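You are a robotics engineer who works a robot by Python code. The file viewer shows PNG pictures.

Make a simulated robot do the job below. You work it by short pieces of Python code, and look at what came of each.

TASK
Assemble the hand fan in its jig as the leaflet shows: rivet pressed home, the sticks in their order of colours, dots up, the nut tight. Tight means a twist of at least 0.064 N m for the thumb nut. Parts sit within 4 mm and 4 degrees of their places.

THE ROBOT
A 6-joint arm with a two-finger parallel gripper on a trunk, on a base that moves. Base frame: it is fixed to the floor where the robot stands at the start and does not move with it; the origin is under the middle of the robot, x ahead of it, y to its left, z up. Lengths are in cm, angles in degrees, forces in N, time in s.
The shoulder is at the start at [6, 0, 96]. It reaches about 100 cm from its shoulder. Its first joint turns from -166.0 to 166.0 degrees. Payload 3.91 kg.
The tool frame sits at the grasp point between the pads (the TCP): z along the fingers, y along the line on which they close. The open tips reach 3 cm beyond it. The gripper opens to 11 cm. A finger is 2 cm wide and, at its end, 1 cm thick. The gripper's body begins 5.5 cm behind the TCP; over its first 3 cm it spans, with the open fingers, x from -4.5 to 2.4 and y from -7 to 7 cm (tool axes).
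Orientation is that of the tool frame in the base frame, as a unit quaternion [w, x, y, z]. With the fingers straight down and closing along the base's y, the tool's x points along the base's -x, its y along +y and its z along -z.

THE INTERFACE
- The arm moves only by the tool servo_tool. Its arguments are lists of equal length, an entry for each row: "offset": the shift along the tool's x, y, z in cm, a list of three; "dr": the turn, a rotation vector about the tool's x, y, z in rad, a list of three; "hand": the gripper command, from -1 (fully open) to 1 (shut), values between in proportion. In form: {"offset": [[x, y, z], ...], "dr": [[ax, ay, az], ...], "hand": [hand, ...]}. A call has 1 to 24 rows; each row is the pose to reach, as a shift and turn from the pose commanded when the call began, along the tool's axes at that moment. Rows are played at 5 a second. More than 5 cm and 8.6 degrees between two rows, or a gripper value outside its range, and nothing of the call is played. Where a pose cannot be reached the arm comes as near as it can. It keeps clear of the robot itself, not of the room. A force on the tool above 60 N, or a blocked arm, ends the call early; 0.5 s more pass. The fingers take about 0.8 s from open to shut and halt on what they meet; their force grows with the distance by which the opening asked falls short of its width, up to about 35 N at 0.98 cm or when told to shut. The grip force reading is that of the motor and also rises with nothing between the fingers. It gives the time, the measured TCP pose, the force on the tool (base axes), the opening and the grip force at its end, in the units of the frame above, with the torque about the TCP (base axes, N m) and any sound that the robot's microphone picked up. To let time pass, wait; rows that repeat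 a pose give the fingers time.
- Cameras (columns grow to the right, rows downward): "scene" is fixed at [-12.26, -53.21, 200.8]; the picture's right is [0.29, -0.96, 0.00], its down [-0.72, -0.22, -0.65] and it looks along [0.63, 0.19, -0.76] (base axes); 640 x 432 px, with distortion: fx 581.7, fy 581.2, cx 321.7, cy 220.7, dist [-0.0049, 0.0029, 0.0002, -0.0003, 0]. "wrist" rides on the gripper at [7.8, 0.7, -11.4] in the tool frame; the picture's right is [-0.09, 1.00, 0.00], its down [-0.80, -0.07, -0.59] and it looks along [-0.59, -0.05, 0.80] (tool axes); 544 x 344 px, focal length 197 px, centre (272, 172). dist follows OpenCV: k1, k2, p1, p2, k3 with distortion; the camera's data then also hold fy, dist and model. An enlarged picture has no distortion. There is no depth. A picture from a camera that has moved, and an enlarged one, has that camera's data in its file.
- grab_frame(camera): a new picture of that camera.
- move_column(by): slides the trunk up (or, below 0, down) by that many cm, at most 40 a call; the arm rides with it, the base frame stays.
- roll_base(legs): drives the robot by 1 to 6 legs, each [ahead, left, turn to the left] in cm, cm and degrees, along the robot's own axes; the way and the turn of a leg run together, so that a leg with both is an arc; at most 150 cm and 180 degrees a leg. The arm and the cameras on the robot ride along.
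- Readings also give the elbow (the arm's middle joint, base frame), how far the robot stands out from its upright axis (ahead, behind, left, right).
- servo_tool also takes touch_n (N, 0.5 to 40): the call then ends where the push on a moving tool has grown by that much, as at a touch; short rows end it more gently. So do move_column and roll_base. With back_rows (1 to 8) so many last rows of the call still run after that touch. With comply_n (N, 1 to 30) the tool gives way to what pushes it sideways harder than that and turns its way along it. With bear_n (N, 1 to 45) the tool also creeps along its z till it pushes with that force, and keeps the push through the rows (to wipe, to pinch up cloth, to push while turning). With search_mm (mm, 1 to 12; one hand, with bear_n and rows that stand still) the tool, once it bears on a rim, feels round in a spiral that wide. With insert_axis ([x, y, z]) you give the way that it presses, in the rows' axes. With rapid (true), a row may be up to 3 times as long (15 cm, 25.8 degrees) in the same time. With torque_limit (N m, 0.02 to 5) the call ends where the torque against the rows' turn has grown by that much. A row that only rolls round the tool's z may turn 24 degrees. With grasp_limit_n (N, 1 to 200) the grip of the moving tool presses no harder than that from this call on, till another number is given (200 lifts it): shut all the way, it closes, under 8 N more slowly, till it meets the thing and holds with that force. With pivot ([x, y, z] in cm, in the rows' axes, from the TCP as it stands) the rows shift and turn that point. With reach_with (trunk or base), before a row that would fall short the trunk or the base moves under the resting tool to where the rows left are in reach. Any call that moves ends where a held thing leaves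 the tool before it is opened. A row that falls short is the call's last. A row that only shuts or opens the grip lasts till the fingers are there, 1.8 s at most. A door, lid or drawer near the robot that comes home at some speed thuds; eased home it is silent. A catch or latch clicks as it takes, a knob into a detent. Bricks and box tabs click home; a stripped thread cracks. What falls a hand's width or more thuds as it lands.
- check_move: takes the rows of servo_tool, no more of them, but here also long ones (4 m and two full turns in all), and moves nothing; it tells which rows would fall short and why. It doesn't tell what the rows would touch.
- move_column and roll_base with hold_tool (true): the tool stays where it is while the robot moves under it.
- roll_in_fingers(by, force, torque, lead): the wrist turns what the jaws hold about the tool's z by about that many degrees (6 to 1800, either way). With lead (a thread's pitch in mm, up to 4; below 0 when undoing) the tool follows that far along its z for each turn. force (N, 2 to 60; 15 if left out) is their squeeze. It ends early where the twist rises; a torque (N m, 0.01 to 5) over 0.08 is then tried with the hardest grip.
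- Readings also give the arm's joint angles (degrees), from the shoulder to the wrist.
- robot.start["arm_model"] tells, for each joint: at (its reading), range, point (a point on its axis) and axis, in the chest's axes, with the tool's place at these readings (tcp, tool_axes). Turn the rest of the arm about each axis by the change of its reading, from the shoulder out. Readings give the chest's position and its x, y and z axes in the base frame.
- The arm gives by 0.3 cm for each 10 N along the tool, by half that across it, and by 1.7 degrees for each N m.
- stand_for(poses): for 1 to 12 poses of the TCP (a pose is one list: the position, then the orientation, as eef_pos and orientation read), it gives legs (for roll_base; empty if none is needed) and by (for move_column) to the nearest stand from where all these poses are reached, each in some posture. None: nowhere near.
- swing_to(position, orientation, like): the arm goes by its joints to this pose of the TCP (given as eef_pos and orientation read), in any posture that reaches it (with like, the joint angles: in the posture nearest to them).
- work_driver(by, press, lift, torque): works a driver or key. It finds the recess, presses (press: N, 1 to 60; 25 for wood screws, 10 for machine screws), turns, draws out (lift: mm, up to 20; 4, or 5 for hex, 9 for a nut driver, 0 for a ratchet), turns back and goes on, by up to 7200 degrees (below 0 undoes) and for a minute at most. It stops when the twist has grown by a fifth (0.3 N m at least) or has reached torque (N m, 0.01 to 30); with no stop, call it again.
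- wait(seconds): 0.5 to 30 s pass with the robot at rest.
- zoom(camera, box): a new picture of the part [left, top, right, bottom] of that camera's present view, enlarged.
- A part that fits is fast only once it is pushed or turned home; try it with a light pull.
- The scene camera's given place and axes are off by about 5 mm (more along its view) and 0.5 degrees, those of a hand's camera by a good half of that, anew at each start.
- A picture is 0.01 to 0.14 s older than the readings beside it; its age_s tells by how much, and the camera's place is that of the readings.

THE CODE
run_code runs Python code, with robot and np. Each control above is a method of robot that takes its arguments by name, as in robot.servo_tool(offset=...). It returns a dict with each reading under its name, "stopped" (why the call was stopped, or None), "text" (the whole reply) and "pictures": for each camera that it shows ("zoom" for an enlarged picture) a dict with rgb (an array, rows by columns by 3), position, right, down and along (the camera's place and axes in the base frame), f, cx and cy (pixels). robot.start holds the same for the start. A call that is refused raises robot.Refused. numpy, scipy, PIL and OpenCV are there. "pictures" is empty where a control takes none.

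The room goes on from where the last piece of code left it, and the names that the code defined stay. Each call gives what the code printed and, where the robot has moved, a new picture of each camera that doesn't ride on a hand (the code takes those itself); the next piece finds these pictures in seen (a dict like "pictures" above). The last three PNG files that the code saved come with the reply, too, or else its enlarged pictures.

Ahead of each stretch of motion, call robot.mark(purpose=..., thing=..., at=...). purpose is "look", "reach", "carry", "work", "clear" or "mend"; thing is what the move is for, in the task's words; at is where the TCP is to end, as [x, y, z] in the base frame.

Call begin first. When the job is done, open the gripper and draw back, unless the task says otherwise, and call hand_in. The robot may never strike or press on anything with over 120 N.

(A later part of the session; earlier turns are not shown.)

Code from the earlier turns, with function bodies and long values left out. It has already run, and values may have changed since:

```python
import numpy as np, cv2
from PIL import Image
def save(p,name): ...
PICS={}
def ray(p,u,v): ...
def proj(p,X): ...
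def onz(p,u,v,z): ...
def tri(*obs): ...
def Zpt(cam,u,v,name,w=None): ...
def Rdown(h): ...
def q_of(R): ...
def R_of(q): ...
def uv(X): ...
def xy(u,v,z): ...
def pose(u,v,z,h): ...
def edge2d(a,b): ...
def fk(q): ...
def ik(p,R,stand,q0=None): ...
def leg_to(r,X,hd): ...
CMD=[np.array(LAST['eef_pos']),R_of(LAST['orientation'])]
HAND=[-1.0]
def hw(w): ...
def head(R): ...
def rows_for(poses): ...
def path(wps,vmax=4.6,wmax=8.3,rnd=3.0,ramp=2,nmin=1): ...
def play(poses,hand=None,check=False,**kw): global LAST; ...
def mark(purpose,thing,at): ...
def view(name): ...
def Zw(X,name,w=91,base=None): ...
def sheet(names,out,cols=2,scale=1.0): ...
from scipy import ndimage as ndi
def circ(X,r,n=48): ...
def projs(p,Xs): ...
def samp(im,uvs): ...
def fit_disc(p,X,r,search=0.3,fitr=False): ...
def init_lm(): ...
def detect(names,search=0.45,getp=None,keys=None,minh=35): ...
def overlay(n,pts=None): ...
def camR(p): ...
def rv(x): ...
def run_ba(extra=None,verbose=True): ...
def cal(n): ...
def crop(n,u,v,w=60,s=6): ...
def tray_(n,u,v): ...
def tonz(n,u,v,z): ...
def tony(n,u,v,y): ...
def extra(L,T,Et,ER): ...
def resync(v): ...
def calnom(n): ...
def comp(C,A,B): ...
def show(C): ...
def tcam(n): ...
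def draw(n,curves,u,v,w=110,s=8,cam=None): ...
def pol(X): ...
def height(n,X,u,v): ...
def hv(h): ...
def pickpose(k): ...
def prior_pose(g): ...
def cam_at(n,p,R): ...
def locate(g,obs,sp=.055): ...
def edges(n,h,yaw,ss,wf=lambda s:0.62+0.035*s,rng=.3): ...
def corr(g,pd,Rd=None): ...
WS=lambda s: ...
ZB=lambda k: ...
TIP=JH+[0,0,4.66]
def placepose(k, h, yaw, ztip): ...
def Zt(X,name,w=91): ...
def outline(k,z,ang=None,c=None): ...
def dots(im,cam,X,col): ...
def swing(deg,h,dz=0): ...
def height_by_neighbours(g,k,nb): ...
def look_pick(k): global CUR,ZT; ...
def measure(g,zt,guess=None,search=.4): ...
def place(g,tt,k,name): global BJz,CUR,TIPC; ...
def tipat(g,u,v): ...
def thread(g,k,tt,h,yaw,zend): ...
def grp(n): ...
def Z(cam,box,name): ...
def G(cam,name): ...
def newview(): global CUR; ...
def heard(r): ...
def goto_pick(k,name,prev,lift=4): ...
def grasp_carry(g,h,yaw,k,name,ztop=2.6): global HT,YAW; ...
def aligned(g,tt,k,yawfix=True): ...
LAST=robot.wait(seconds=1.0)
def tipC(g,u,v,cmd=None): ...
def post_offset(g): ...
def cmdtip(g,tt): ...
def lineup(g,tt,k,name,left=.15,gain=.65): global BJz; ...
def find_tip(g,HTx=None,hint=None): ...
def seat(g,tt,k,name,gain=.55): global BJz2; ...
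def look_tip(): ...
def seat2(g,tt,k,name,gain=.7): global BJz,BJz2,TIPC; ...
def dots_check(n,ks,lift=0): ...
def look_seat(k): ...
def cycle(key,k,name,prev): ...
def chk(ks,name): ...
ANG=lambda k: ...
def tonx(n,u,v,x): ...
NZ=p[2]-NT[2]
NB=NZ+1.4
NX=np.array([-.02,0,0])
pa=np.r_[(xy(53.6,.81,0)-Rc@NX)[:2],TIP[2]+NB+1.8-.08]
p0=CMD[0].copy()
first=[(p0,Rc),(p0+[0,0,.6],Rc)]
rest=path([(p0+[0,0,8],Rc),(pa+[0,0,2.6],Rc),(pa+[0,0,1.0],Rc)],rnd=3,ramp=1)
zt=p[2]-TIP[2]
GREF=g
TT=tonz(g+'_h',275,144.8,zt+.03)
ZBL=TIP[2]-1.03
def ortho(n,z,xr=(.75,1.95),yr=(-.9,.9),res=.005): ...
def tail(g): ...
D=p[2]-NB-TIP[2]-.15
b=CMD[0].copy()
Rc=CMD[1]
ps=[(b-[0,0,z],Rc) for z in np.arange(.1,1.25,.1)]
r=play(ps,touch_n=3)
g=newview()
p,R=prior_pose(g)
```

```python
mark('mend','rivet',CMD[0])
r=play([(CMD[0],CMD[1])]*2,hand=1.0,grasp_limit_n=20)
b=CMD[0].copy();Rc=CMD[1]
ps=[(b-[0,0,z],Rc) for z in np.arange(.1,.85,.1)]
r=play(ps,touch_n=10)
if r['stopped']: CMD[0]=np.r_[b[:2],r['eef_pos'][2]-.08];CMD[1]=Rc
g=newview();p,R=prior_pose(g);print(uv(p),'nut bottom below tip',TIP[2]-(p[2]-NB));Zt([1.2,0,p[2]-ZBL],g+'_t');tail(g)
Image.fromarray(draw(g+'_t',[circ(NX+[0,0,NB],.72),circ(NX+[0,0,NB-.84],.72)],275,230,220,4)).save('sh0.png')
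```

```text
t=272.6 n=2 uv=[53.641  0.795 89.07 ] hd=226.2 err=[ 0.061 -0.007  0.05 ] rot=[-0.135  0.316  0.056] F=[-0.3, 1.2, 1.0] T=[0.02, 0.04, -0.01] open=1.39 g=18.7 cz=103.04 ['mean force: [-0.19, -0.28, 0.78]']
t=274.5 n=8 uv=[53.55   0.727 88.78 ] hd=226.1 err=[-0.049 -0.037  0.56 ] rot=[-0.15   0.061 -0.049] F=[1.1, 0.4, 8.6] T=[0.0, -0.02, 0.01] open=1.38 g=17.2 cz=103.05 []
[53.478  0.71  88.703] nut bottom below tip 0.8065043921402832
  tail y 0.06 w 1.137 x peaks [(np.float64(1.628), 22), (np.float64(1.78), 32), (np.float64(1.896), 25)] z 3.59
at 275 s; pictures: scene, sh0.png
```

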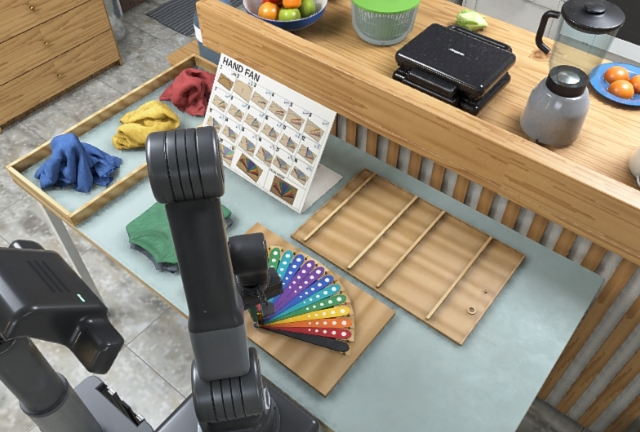

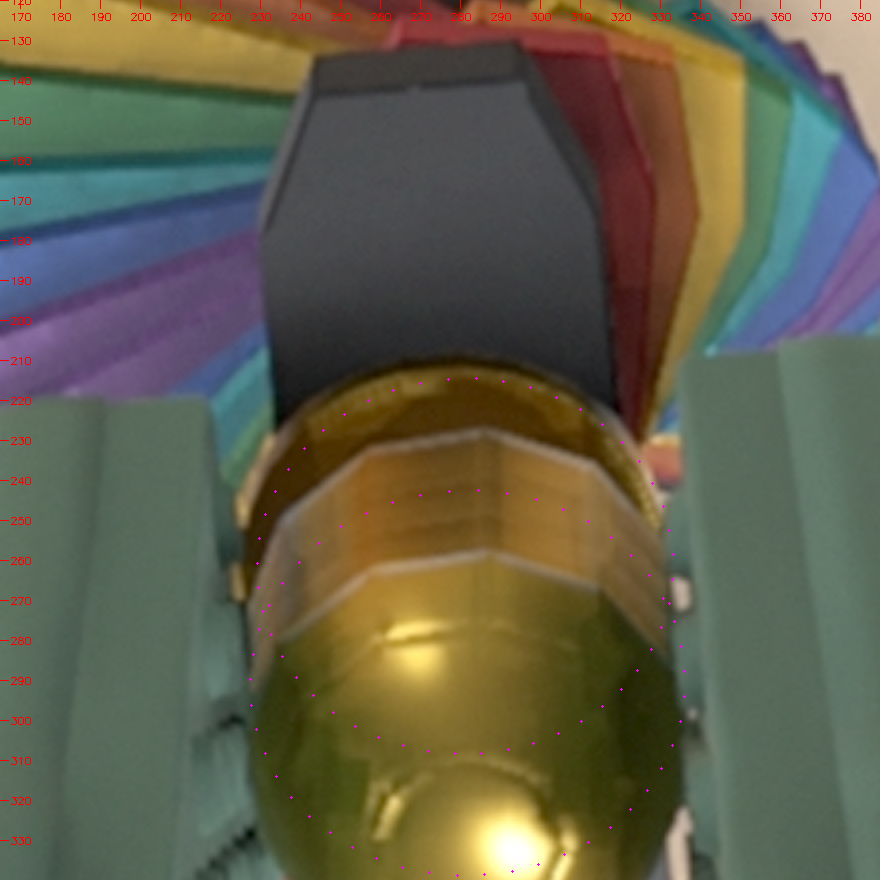

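```python
mark('mend','rivet',CMD[0])
r=play([(CMD[0],CMD[1])]*2,hand=1.0,grasp_limit_n=200)
b=CMD[0].copy();Rc=CMD[1]
ps=[(b-[0,0,z],Rc) for z in (.12,.24,.36,.36)]
r=play(ps)
g=newview();p,R=prior_pose(g);print(uv(p));Zt([1.2,0,p[2]-ZBL],g+'_t');tail(g)
Image.fromarray(draw(g+'_t',[circ(NX+[0,0,NB-.4],.72),circ(NX+[0,0,NB-1.24],.72)],275,230,220,4)).save('sh0.png')
Image.fromarray(crop('w8_h',287,125,110,7)).save('sh1.png')
```

```text
t=275.2 n=2 uv=[53.542  0.745 88.77 ] hd=226.2 err=[-0.049 -0.017  0.55 ] rot=[-0.256  0.016  0.056] F=[0.1, 0.7, 7.7] T=[-0.03, 0.04, 0.02] open=1.33 g=34.6 cz=103.05 ['mean force: [0.19, -0.17, 7.84]']
t=276.1 n=4 uv=[53.712  0.833 88.48 ] hd=226.2 err=[0.141 0.003 0.62 ] rot=[-0.211 -0.09   0.056] F=[-0.8, 0.2, 16.8] T=[0.02, 0.06, -0.02] open=1.34 g=34.8 cz=103.06 []
[53.611  0.846 88.472]
  tail y 0.007 w 0.971 x peaks [(np.float64(1.7), 21), (np.float64(1.852), 30), (np.float64(1.956), 19)] z 3.36
at 276 s; pictures: scene, sh0.png, sh1.png
```

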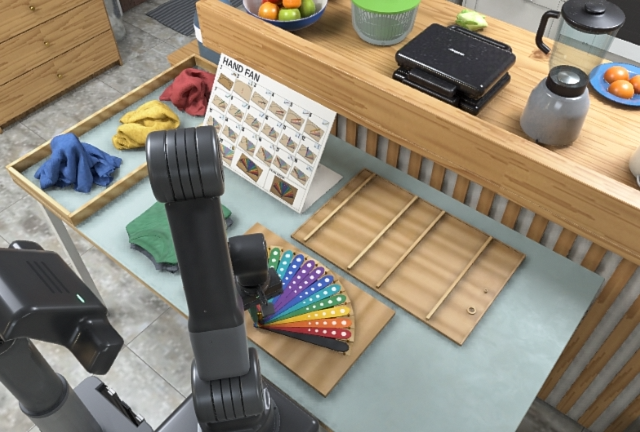

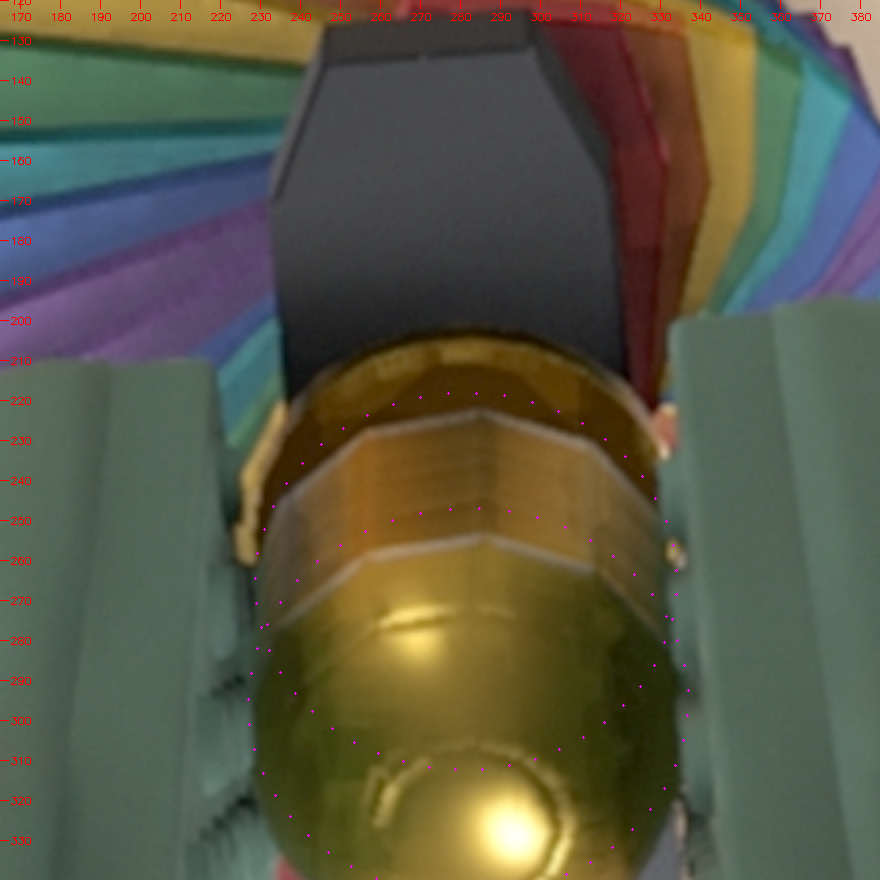

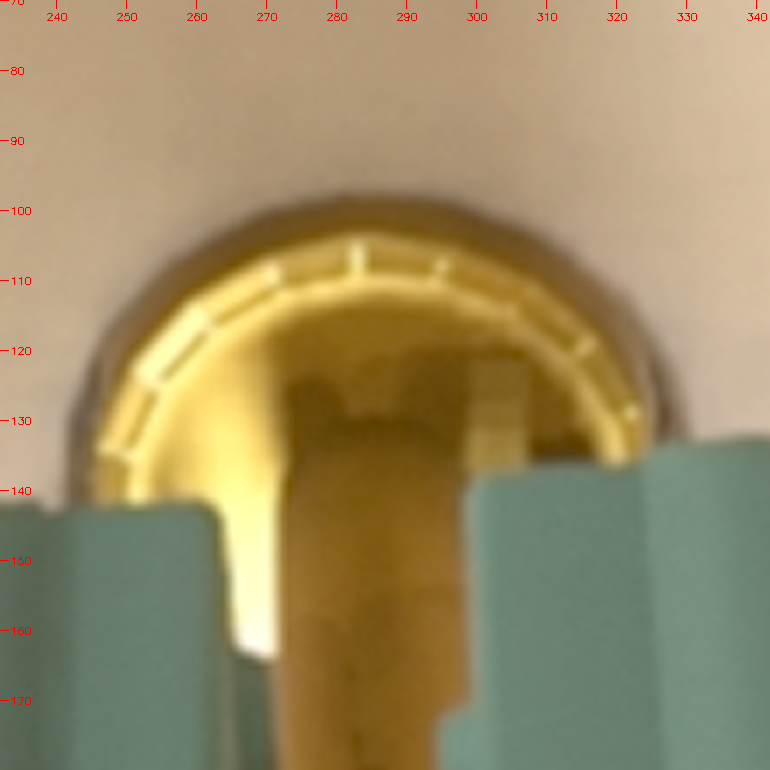

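```python
b=CMD[0].copy();Rc=CMD[1]
mark('mend','thumb nut',b+[0,0,.85])
r=play([(b+[0,0,z],Rc) for z in (.3,.55,.55)])
g=newview();p,R=prior_pose(g);print(uv(p));Zt([1.2,0,p[2]-ZBL],g+'_t');tail(g);g1=g
r=play([(b+[0,0,z],Rc) for z in (.7,.85,.85,.85)])
g=newview();p,R=prior_pose(g);print(uv(p));Zt([1.2,0,p[2]-ZBL],g+'_t');tail(g)
sheet([crop(g1+'_t',275,220,220,3),crop(g+'_t',275,220,220,3)],'sh0.png')
```

```text
t=276.9 n=3 uv=[53.633  0.706 88.66 ] hd=226.2 err=[ 0.021 -0.087  0.25 ] rot=[-0.15   0.061  0.056] F=[-0.2, 0.2, -0.9] T=[0.0, 0.01, -0.03] open=1.33 g=35.0 cz=103.03 []
[53.603  0.73  88.676]
  tail y -0.004 w 0.979 x peaks [(np.float64(1.616), 22), (np.float64(1.772), 33), (np.float64(1.876), 22)] z 3.57
t=277.8 n=4 uv=[53.526  0.814 88.96 ] hd=226.1 err=[-0.039  0.053  0.25 ] rot=[ 0.     0.    -0.049] F=[0.2, -0.3, -0.2] T=[0.01, 0.01, 0.02] open=1.33 g=35.2 cz=103.04 ['mean force: [0.02, -0.23, -0.95]']
[53.525  0.758 88.898]
  tail y -0.043 w 0.986 x peaks [(np.float64(1.472), 21), (np.float64(1.636), 38), (np.float64(1.748), 11)] z 3.79
at 278 s; pictures: scene, sh0.png
```

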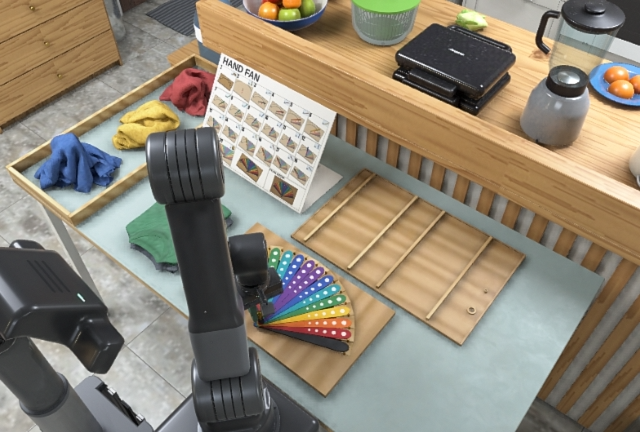

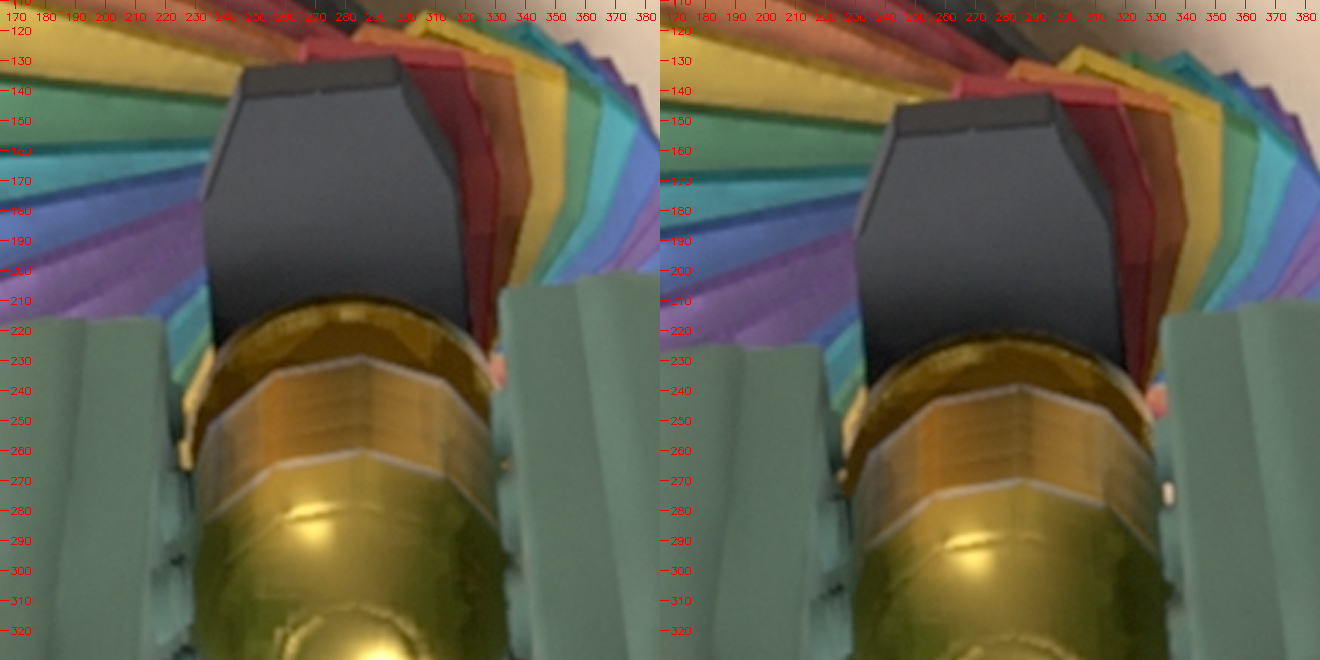

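```python
b=CMD[0].copy();Rc=CMD[1]
mark('mend','rivet',b-[0,0,.5])
r=play([(b-[0,0,z],Rc) for z in np.arange(.12,1.1,.12)],touch_n=12)
if r['stopped']: CMD[0]=np.r_[b[:2],r['eef_pos'][2]-.15];CMD[1]=Rc
g=newview();p,R=prior_pose(g);print(uv(p));Zt([1.2,0,p[2]-ZBL],g+'_t');tail(g)
Image.fromarray(crop(g+'_t',275,220,220,3)).save('sh0.png')
```

```text
STOP/soft: time_s: 279.9
eef_pos: [50.18, -18.9, 88.51]
orientation: [0.0, -0.391, 0.92, -0.001]
force: [0.7, -1.1, 2.1]
ft_torque: [-0.01, 0.0, -0.01]
opening: 1.34
grip_force: 35.2
joint angles: [-47.8, 25.4, 0.0, 130.7, -0.2, 23.9, -19.2]
elbow: [38.31, -17.71, 143.75]
joints allow a turn about the tool's z of: [190.0, -150.0]
trunk travel left (down, up): [-44.5, 9.5]
robot x, y, heading: [20.19, -21.62, -20.9]
stands out: [33.0, 28.0, 28.0, 28.0]
chest position: [20.2, -21.61, 103.03]
chest axes: [[0.9329, -0.3602, -0.0001], [0.3602, 0.9329, -0.0006], [0.0003, 0.0005, 1.0]]
stopped in row 8: the force on the tool changed by as much as was asked; the commanded pose now lies on the row's line, as far along as the tool got
t=279.9 n=9 uv=[53.615  0.806 88.51 ] hd=226.1 err=[0. 0. 0.] rot=[-0.105 -0.045 -0.049] F=[0.7, -1.1, 2.1] T=[-0.01, 0.0, -0.01] open=1.34 g=35.2 cz=103.03 ["stopped in row 8: the force on the tool changed by as much as was asked; the commanded pose now lies on the row's line, as far along as the tool got"]
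[53.602  0.795 88.508]
  tail y 0.004 w 0.979 x peaks [(np.float64(1.724), 23), (np.float64(1.876), 35), (np.float64(1.976), 21)] z 3.4
at 280 s; pictures: scene, sh0.png
```

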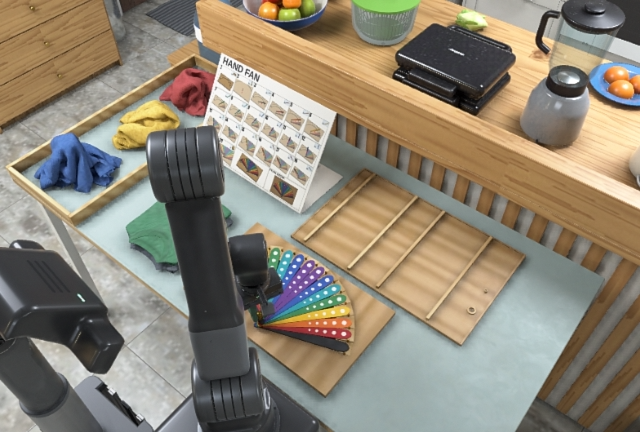

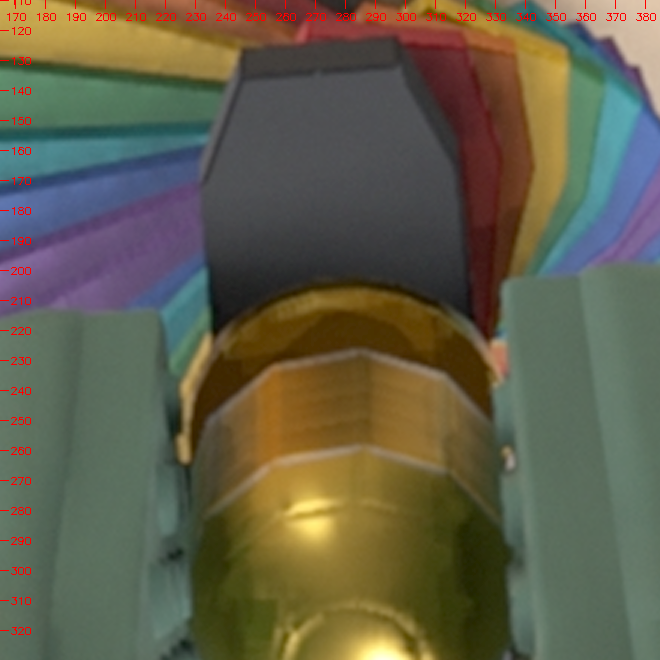

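```python
mark('mend','rivet',CMD[0]+[0,0,1.9])
r=play([(CMD[0],CMD[1])],hand=hw(2.3))
g=newview();p,R=prior_pose(g);print(uv(p));Zt([1.2,0,p[2]-ZBL],g+'_t');tail(g);g1=g
b=CMD[0].copy();Rc=CMD[1]
r=play([(b+[0,0,z],Rc) for z in(.7,1.6,2.2,2.2)],hand=[hw(2.3)]*3+[1.0])
g=newview();p,R=prior_pose(g);print(uv(p));Zt([1.2,0,p[2]-ZBL],g+'_t');tail(g)
sheet([crop(g1+'_t',275,230,230,3),crop(g+'_t',275,230,230,3)],'sh0.png')
```

```text
t=280.8 n=1 uv=[53.595  0.83  88.5  ] hd=226.1 err=[0.031 0.043 0.14 ] rot=[-0.15   0.061 -0.049] F=[0.4, 0.7, 0.0] T=[-0.02, 0.02, -0.01] open=2.36 g=0.0 cz=103.04 ['mean force: [0.24, 0.02, 0.97]']
[53.579  0.802 88.514]
  tail y -0.058 w 0.976 x peaks [(np.float64(1.668), 23), (np.float64(1.824), 34), (np.float64(1.928), 18)] z 3.4
t=282.4 n=4 uv=[53.559  0.73  90.75 ] hd=226.1 err=[-0.039 -0.037  0.19 ] rot=[-0.15   0.061 -0.049] F=[0.6, 0.0, -0.3] T=[0.0, 0.02, 0.01] open=0.0 g=24.3 cz=103.04 []
[53.498  0.666 90.72 ]
  tail y 0.007 w 0.993 x peaks [(np.float64(1.588), 33), (np.float64(1.724), 29), (np.float64(1.82), 19), (np.float64(2.088), 4)] z 5.61
at 282 s; pictures: scene, sh0.png
```

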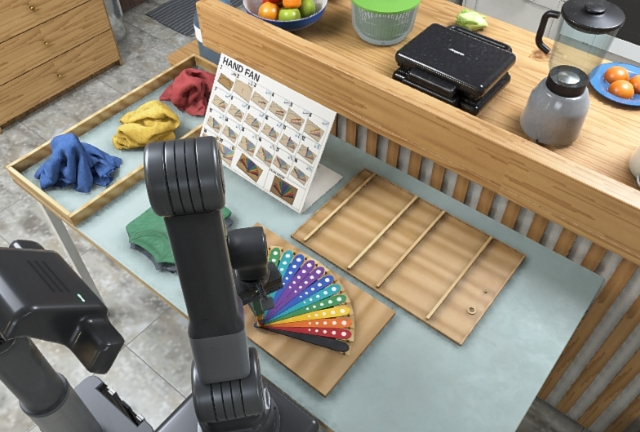

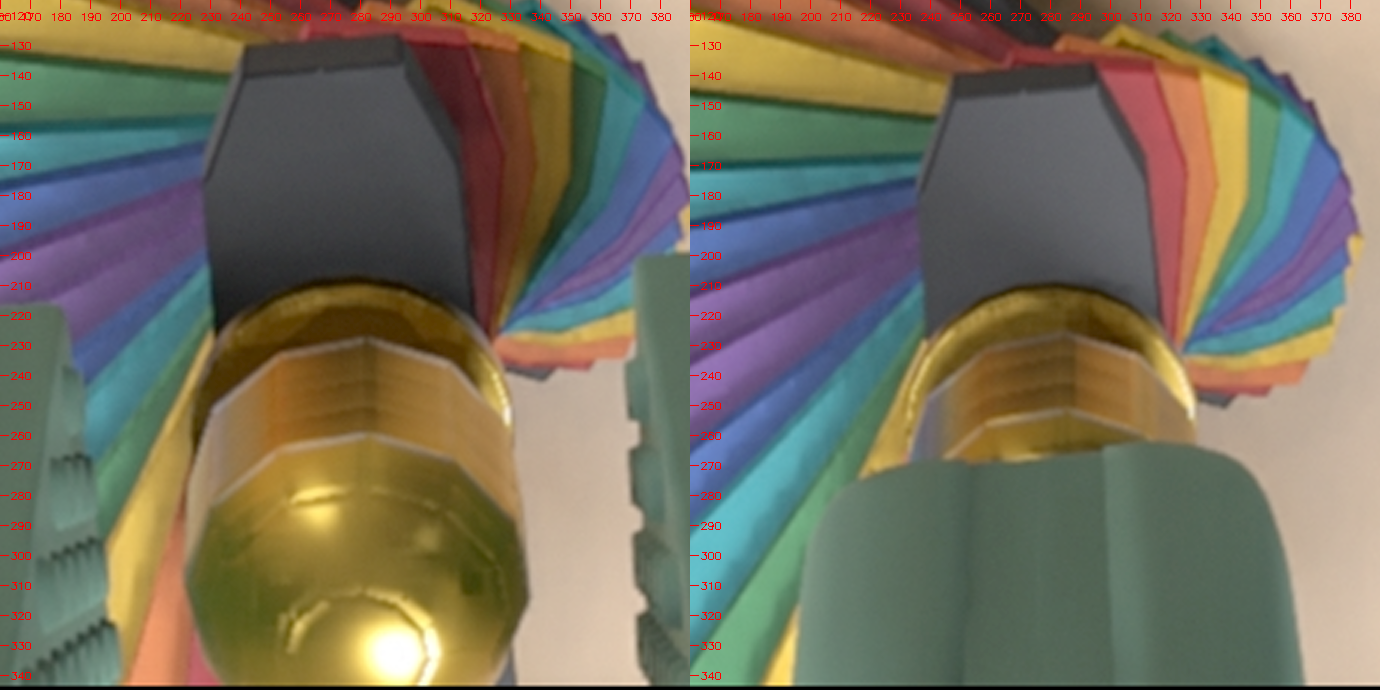

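```python
b=CMD[0]+CMD[1]@np.array([-.05,-.01,0]);Rc=CMD[1]
zs=[.25,.45]+list(np.arange(.6,2.3,.15))
mark('mend','rivet',b-[0,0,.65])
r=play([(b-[0,0,z],Rc) for z in zs],touch_n=35)
if r['stopped']: CMD[0]=np.r_[b[:2],r['eef_pos'][2]-.15];CMD[1]=Rc
g=newview();p,R=prior_pose(g);print(uv(p));Zt([1.2,0,p[2]-ZBL],g+'_t');tail(g)
Image.fromarray(crop(g+'_t',275,220,220,3)).save('sh0.png')
```

```text
STOP/soft: time_s: 285.4
eef_pos: [50.2, -18.96, 90.08]
orientation: [0.002, -0.392, 0.92, -0.001]
force: [-0.3, 0.0, 5.1]
ft_torque: [0.0, -0.02, 0.02]
opening: 0.0
grip_force: 23.7
joint angles: [-47.7, 21.8, 0.0, 130.0, 0.0, 28.1, -19.6]
elbow: [36.01, -18.91, 145.09]
joints allow a turn about the tool's z of: [190.0, -150.0]
trunk travel left (down, up): [-44.6, 9.4]
robot x, y, heading: [20.2, -21.62, -20.9]
stands out: [33.0, 28.0, 28.0, 28.0]
chest position: [20.19, -21.61, 103.01]
chest axes: [[0.9329, -0.3603, 0.0], [0.3603, 0.9329, -0.0005], [0.0002, 0.0005, 1.0]]
stopped in row 12: the force on the tool changed by as much as was asked; the commanded pose now lies on the row's line, as far along as the tool got
t=285.4 n=14 uv=[53.656  0.758 90.08 ] hd=226.2 err=[0. 0. 0.] rot=[-0.016 -0.256  0.056] F=[-0.3, 0.0, 5.1] T=[0.0, -0.02, 0.02] open=0.0 g=23.7 cz=103.01 ["stopped in row 12: the force on the tool changed by as much as was asked; the commanded pose now lies on the row's line, as far along as the tool got"]
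[53.636  0.782 90.151]
  tail y 0.09 w 0.997 x peaks [(np.float64(1.712), 36), (np.float64(1.848), 37), (np.float64(1.944), 21), (np.float64(2.22), 5)] z 5.04
at 285 s; pictures: scene, sh0.png
```

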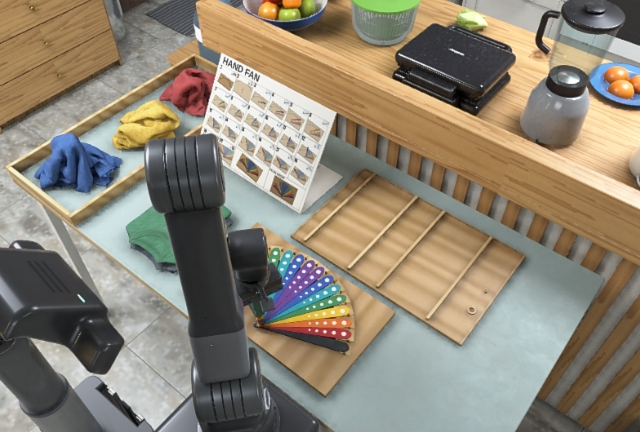

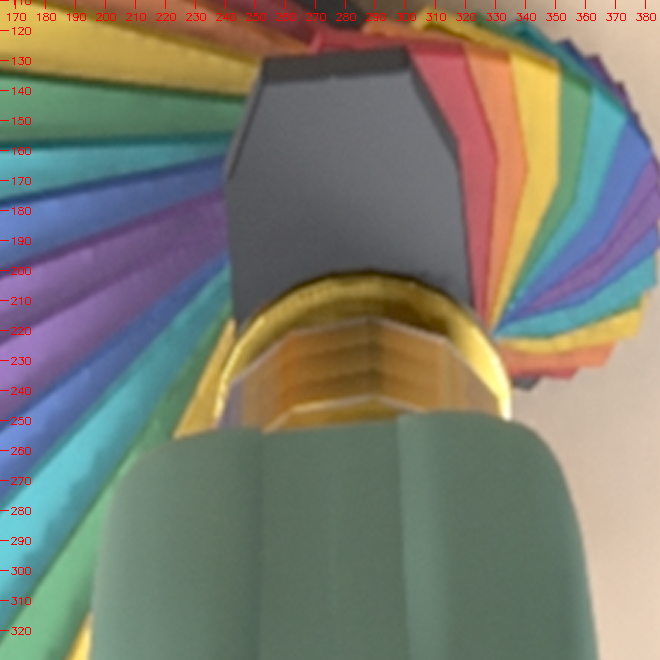

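```python
b=CMD[0].copy();Rc=CMD[1]
mark('mend','thumb nut',b-[0,0,1.3])
r=play([(b+[0,0,.35],Rc)]*2,hand=[1.0,hw(2.3)])
r=play([(b-[0,0,z],Rc) for z in(.2,.8,1.2,1.3)])
g=newview();p,R=prior_pose(g);print(uv(p));Zt([1.2,0,p[2]-ZBL],g+'_t');tail(g)
Zt([0,0,p[2]-86.5],g+'_n')
zb=p[2]-85.7
Image.fromarray(draw(g+'_n',[circ([0,0,zb],.73),circ([0,0,zb-.84],.73),circ([0,0,zb-1.4],.3,16)],270,160,200,4)).save('sh0.png')
```

```text
t=286.2 n=2 uv=[53.586  0.881 90.38 ] hd=226.2 err=[-0.001  0.063  0.1  ] rot=[-0.061 -0.15   0.056] F=[-0.5, 0.7, 0.2] T=[-0.02, 0.01, 0.0] open=2.32 g=0.0 cz=103.04 []
t=287.3 n=4 uv=[53.571  0.864 88.7  ] hd=226.2 err=[-0.021  0.053  0.07 ] rot=[-0.061 -0.15   0.056] F=[0.1, 0.5, 0.4] T=[0.0, 0.0, -0.01] open=2.32 g=0.0 cz=103.04 []
[53.495  0.848 88.689]
  tail y -0.018 w 0.976 x peaks [(np.float64(1.688), 23), (np.float64(1.84), 33), (np.float64(1.956), 21)] z 3.58
at 287 s; pictures: scene, sh0.png
```

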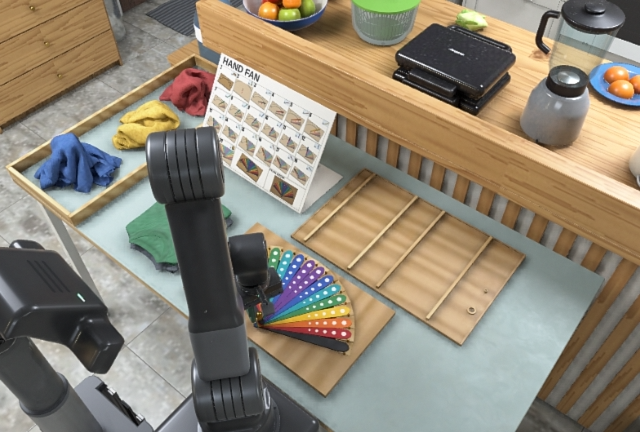

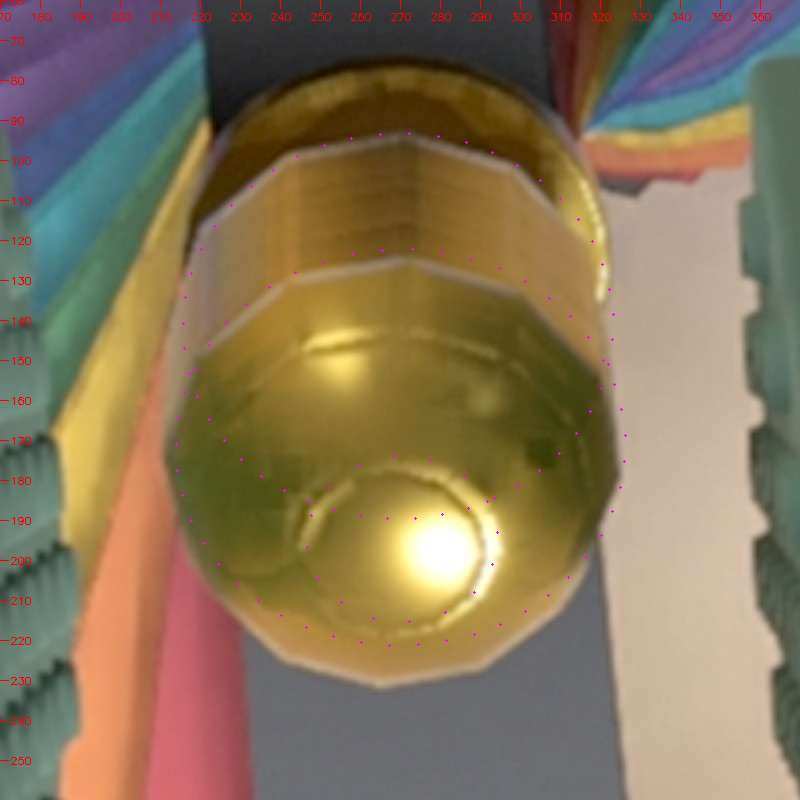

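```python
mark('mend','thumb nut',CMD[0])
r=play([(CMD[0],CMD[1])],hand=1.0)
b=CMD[0].copy();Rc=CMD[1].copy()
def rz(deg): return rv([0,0,np.radians(deg)])
r=play([(b-[0,0,.15],Rc),(b-[0,0,.27],Rc)]+[(b-[0,0,.27],Rc@rz(a)) for a in(-8,-22,-38,-52,-60,-60)])
g=newview();p,R=prior_pose(g);print(uv(p));Zt([0,0,3.3],g+'_n',110);g1=g
R2=CMD[1].copy()
r=play([(b+[0,0,z],R2) for z in(-.05,.15,.35,.35,.35)])
g=newview();p,R=prior_pose(g);print(uv(p));Zt([0,0,3.3],g+'_n',110)
sheet([crop(g1+'_n',270,150,220,3),crop(g+'_n',270,150,220,3)],'sh0.png')
```

```text
t=288.1 n=1 uv=[53.701  0.915 88.73 ] hd=226.2 err=[0.119 0.053 0.1  ] rot=[-0.061 -0.15   0.056] F=[0.9, 0.4, 0.7] T=[0.0, 0.0, -0.05] open=1.33 g=35.7 cz=103.04 ['mean force: [0.1, -0.05, -0.05]']
t=290.0 n=8 uv=[53.692  0.912 88.7  ] hd=286.0 err=[0.109 0.053 0.34 ] rot=[-0.023  0.16  -0.092] F=[-1.1, 0.4, 6.8] T=[0.09, 0.04, -0.03] open=1.32 g=35.3 cz=103.05 []
[53.69   0.787 88.68 ]
t=291.1 n=5 uv=[53.491  0.768 89.09 ] hd=286.0 err=[-0.131 -0.007  0.11 ] rot=[ 0.229  0.114 -0.092] F=[0.4, 0.7, -0.5] T=[0.06, -0.03, 0.0] open=1.32 g=34.7 cz=103.04 ['mean force: [0.76, 1.06, -1.03]']
[53.595  0.716 89.084]
at 291 s; pictures: scene, sh0.png
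```

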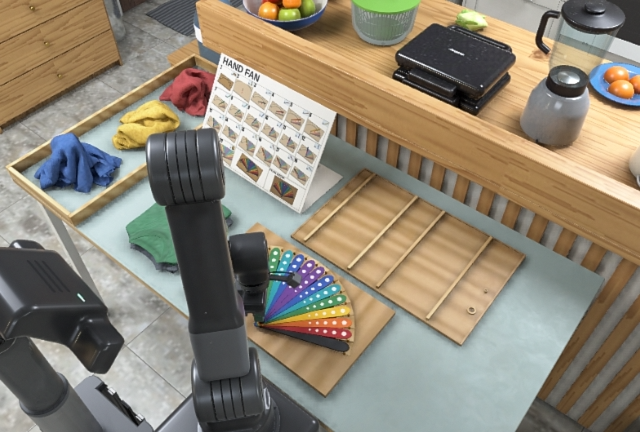

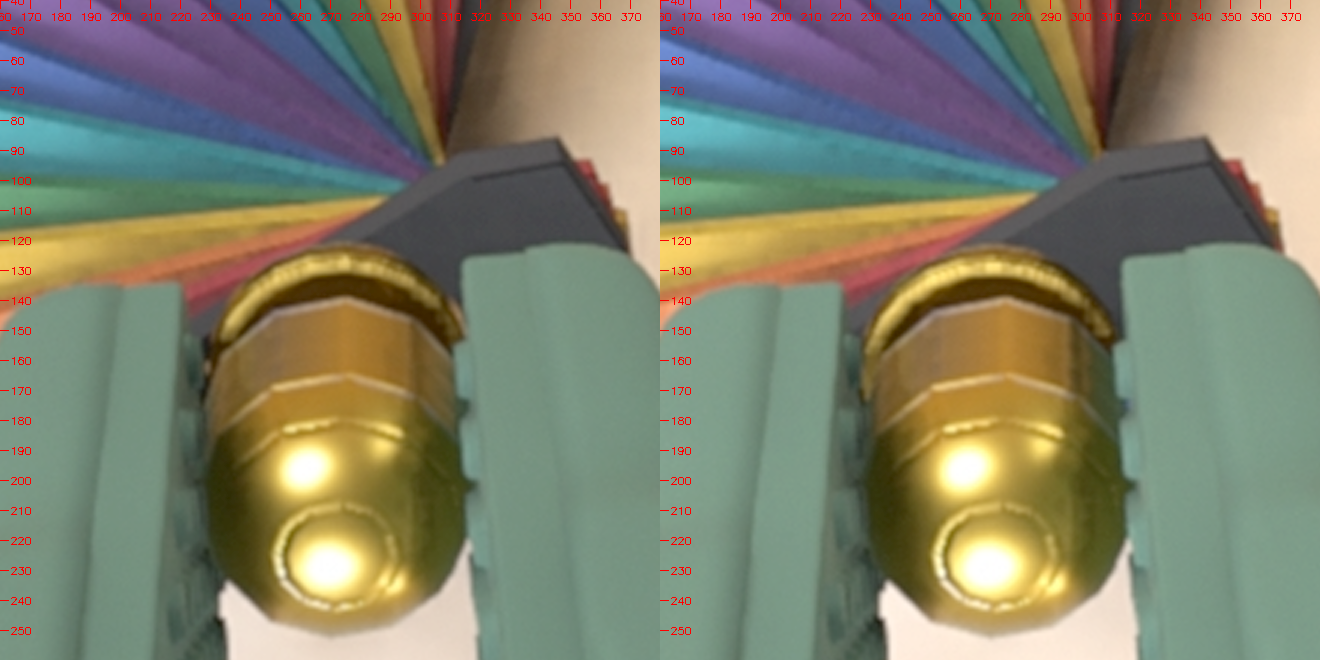

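```python
mark('mend','thumb nut',b-[0,0,.3])
r=play([(b+[0,0,z],R2) for z in(.2,.05,-.1,-.25,-.4,-.4)])
g=newview();p,R=prior_pose(g);print(uv(p));Zt([0,0,3.3],g+'_n',110)
Z('scene',[240,305,290,339],'s_p')
sheet([crop(g+'_n',270,150,220,3),np.asarray(PICS['s_p']['rgb'])],'sh0.png')
```

```text
t=292.4 n=6 uv=[53.65   0.745 88.65 ] hd=286.0 err=[ 0.009 -0.087  0.42 ] rot=[-0.092  0.069 -0.092] F=[-0.4, -1.2, 10.4] T=[-0.08, 0.06, -0.03] open=1.33 g=34.9 cz=103.07 []
[53.659  0.724 88.649]
at 292 s; pictures: scene, sh0.png
```

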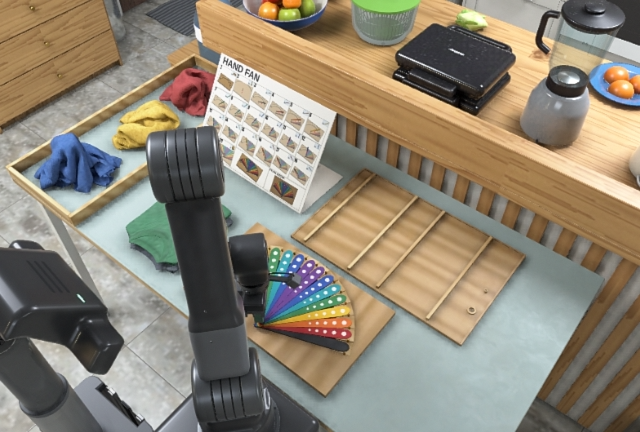

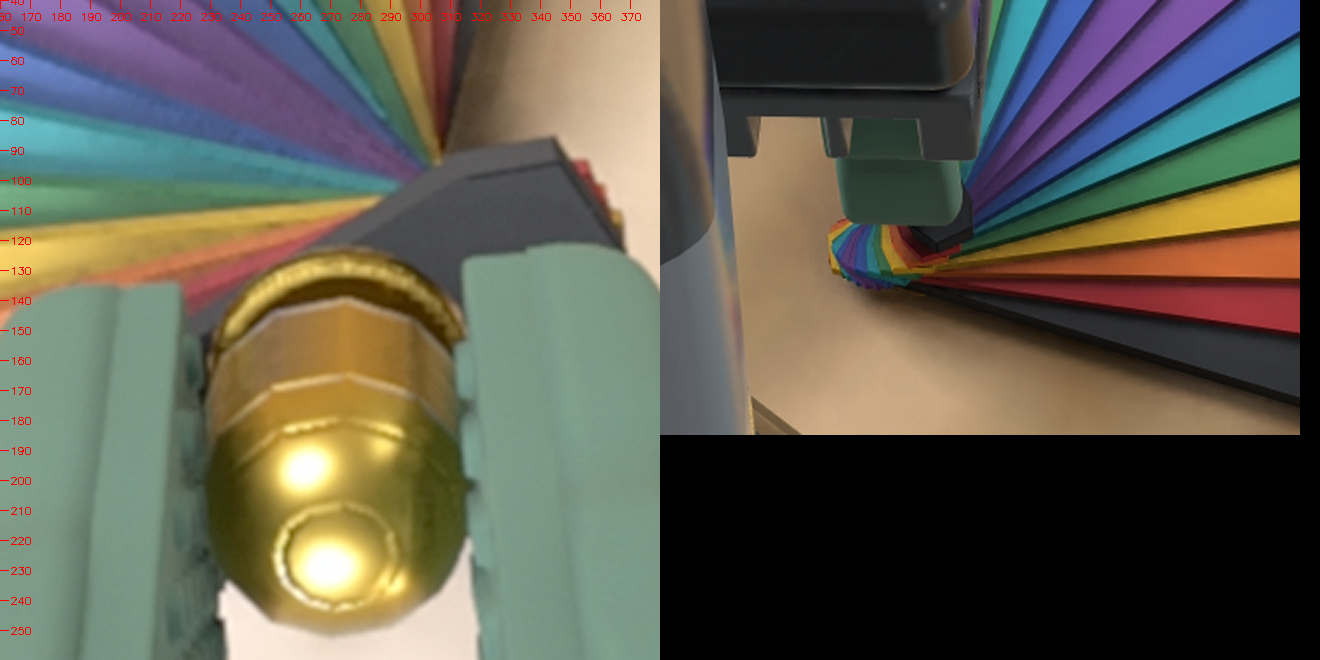

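```python
b0=CMD[0].copy();R2=CMD[1].copy()
mark('mend','thumb nut',b0+[0,0,.6])
ps=[(b0-[0,0,.1],R2)]+[(b0-[0,0,.1],R2@rz(a)) for a in(-20,-42,-60)]+[(b0+[0,0,z],R2@rz(a)) for z,a in((.15,-68),(.38,-76),(.58,-84),(.58,-84),(.58,-84))]
r=play(ps)
g=newview();p,R=prior_pose(g);print(uv(p));Zt([0,0,3.3],g+'_n',110)
Z('scene',[240,305,290,339],'s_p2')
sheet([crop(g+'_n',270,150,220,3),np.asarray(PICS['s_p2']['rgb'])],'sh0.png')
```

```text
t=294.3 n=9 uv=[53.575  0.855 88.86 ] hd=10.0 err=[-0.021  0.043  0.05 ] rot=[ 0.     0.    -0.116] F=[0.5, -0.6, -0.8] T=[0.04, -0.03, -0.03] open=1.32 g=34.7 cz=103.04 ['mean force: [-0.52, 0.0, -0.72]']
[53.699  0.758 88.863]
at 294 s; pictures: scene, sh0.png
```

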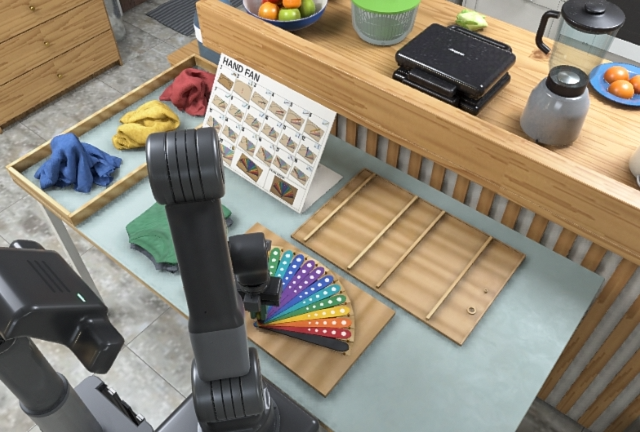

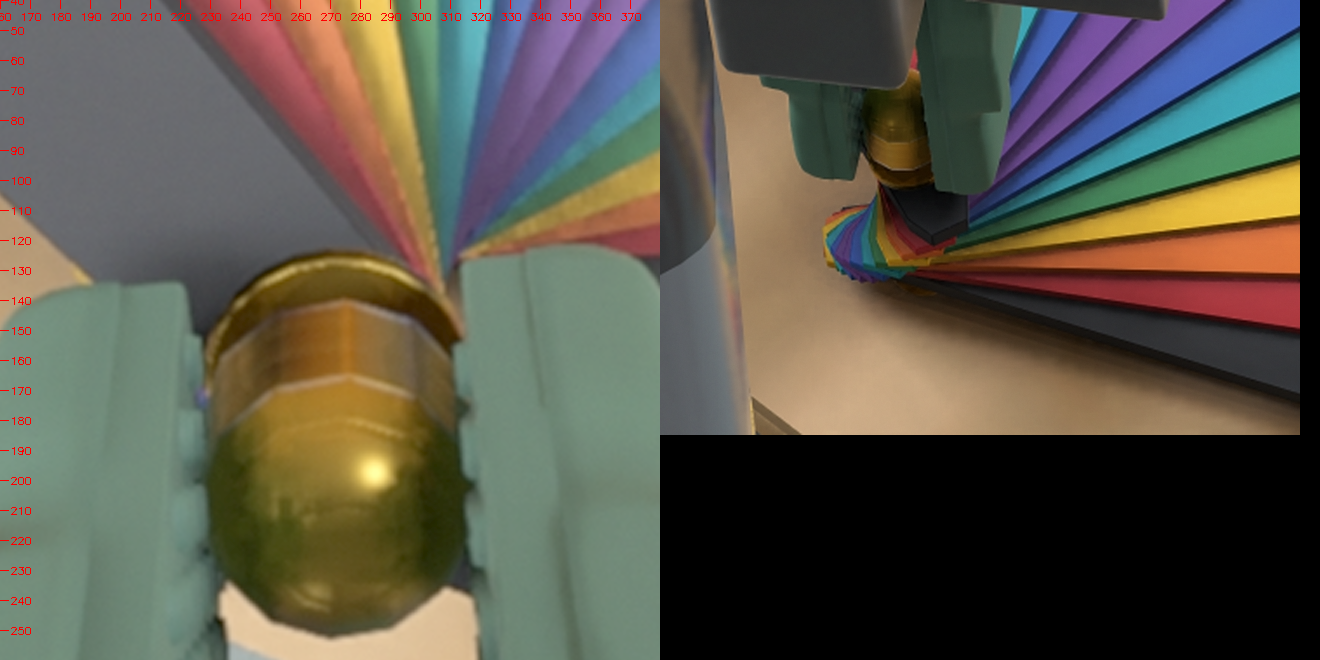

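```python
b1=b0-[0,0,.2];R3=CMD[1].copy()
mark('mend','thumb nut',b1)
r=play([(b0+[0,0,z],R3) for z in(.35,.1,-.1,-.2)])
r=play([(b1,R3)]*4)
def roll(deg,step=22,dz=0,still=0,**kw):
    b=CMD[0].copy();R0=CMD[1].copy();n=int(np.ceil(abs(deg)/step))
    assert abs(deg)<175
    return play([(b-[0,0,dz*(i+1)/n],R0@rz(deg*(i+1)/n)) for i in range(n)]+[(b-[0,0,dz],R0@rz(deg))]*still,**kw)
def roll_long(deg,step=22,still=3,**kw):
    # rows as rotation vectors beyond 180 degrees
    global LAST
    n=int(np.ceil(abs(deg)/step));an=[deg*(i+1)/n for i in range(n)]+[deg]*still
    r=robot.servo_tool(offset=[[0,0,0]]*len(an),dr=[[0,0,float(np.radians(a))] for a in an],hand=[HAND[0]]*len(an),**kw);LAST=r
    if r['stopped'] is None: CMD[1]=CMD[1]@rz(deg)
    else:
        d=(head(R_of(r['orientation']))-head(CMD[1])+180)%360-180;CMD[1]=rv([0,0,np.radians(d)])@CMD[1]
    extra=[l for l in r['text'].split('\n') if not l.startswith(('time_s','eef_pos','orientation','force:','ft_torque','opening','grip_force','joint a','elbow','trunk','robot x','stands','chest'))]
    print(f"t={r['time_s']} uv={uv(np.array(r['eef_pos']))} hd={head(R_of(r['orientation'])):.1f} q7={r['joint angles'][6]} F={r['force']} T={r['ft_torque']} open={r['opening']} g={r['grip_force']}",extra);return r
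g=newview();Zt([0,0,3.3],g+'_n',91);g1=g
r=roll_long(160);r=roll_long(160)
g=newview();Zt([0,0,3.3],g+'_n',91)
sheet([crop(g1+'_n',270,150,220,3),crop(g+'_n',270,150,220,3)],'sh0.png')
```

```text
t=295.3 n=4 uv=[53.642  0.956 88.72 ] hd=10.0 err=[0.079 0.113 0.69 ] rot=[ 0.114  0.01  -0.116] F=[-1.2, -0.1, 16.6] T=[0.03, 0.0, 0.01] open=1.32 g=34.8 cz=103.05 []
t=296.2 n=4 uv=[53.651  0.96  88.71 ] hd=10.0 err=[0.089 0.113 0.68 ] rot=[ 0.     0.    -0.116] F=[0.1, -0.3, 15.3] T=[-0.02, 0.03, -0.01] open=1.33 g=34.7 cz=103.02 ['mean force: [-0.77, 0.02, 16.09]']
t=298.5 uv=[53.646  0.7   88.62 ] hd=210.4 q7=-3.8 F=[-0.3, 0.5, 13.6] T=[0.04, -0.03, -0.02] open=1.33 g=35.1 ['mean force: [0.51, 0.6, 13.2]', "joints allow a turn about the tool's z of: [170.0, -170.0]"]
t=300.8 uv=[53.672  0.743 88.57 ] hd=50.3 q7=155.9 F=[-0.4, 0.4, 13.0] T=[0.0, -0.01, -0.01] open=1.33 g=34.6 ['mean force: [0.21, -0.47, 13.01]', "joints allow a turn about the tool's z of: [10.0, -330.0]"]
at 301 s; pictures: scene, sh0.png
```

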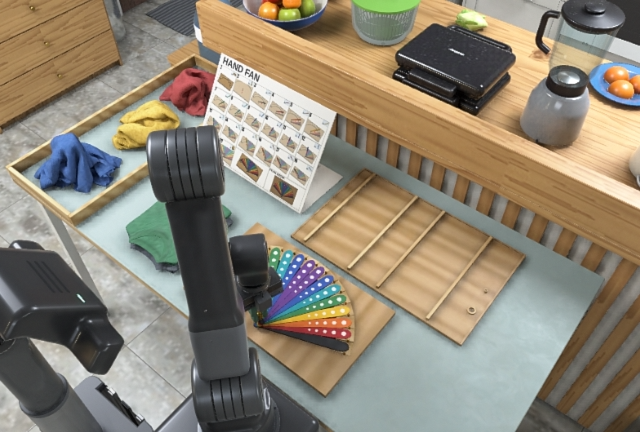

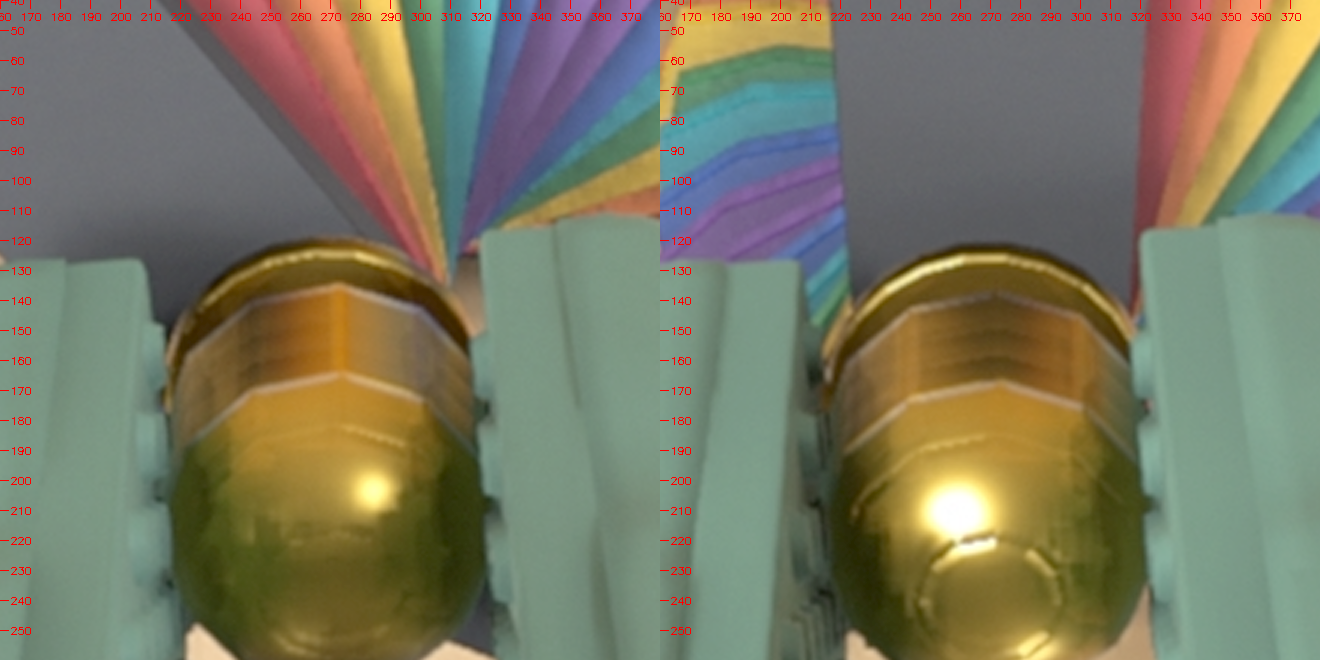

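```python
mark('mend','thumb nut',CMD[0])
r=roll_long(-160)
g=newview();Zt([0,0,3.3],g+'_n',91);g2=g
r=roll_long(-160)
g=newview();Zt([0,0,3.3],g+'_n',91)
sheet([crop(g1+'_n',270,160,140,5),crop(g+'_n',270,160,140,5)],'sh0.png')
```

```text
t=303.1 uv=[53.653  0.875 88.48 ] hd=210.0 q7=-3.4 F=[0.4, -0.6, 9.0] T=[-0.06, 0.04, 0.0] open=1.33 g=34.7 ['mean force: [0.01, -0.58, 10.43]', "joints allow a turn about the tool's z of: [170.0, -170.0]"]
t=305.4 uv=[53.526  0.76  88.45 ] hd=10.0 q7=-162.8 F=[-2.3, -0.3, 13.3] T=[0.01, 0.0, -0.03] open=1.33 g=35.3 ['mean force: [-2.28, -0.67, 13.83]', "joints allow a turn about the tool's z of: [330.0, -10.0]", 'heard: snap']
at 305 s; pictures: scene, sh0.png
```

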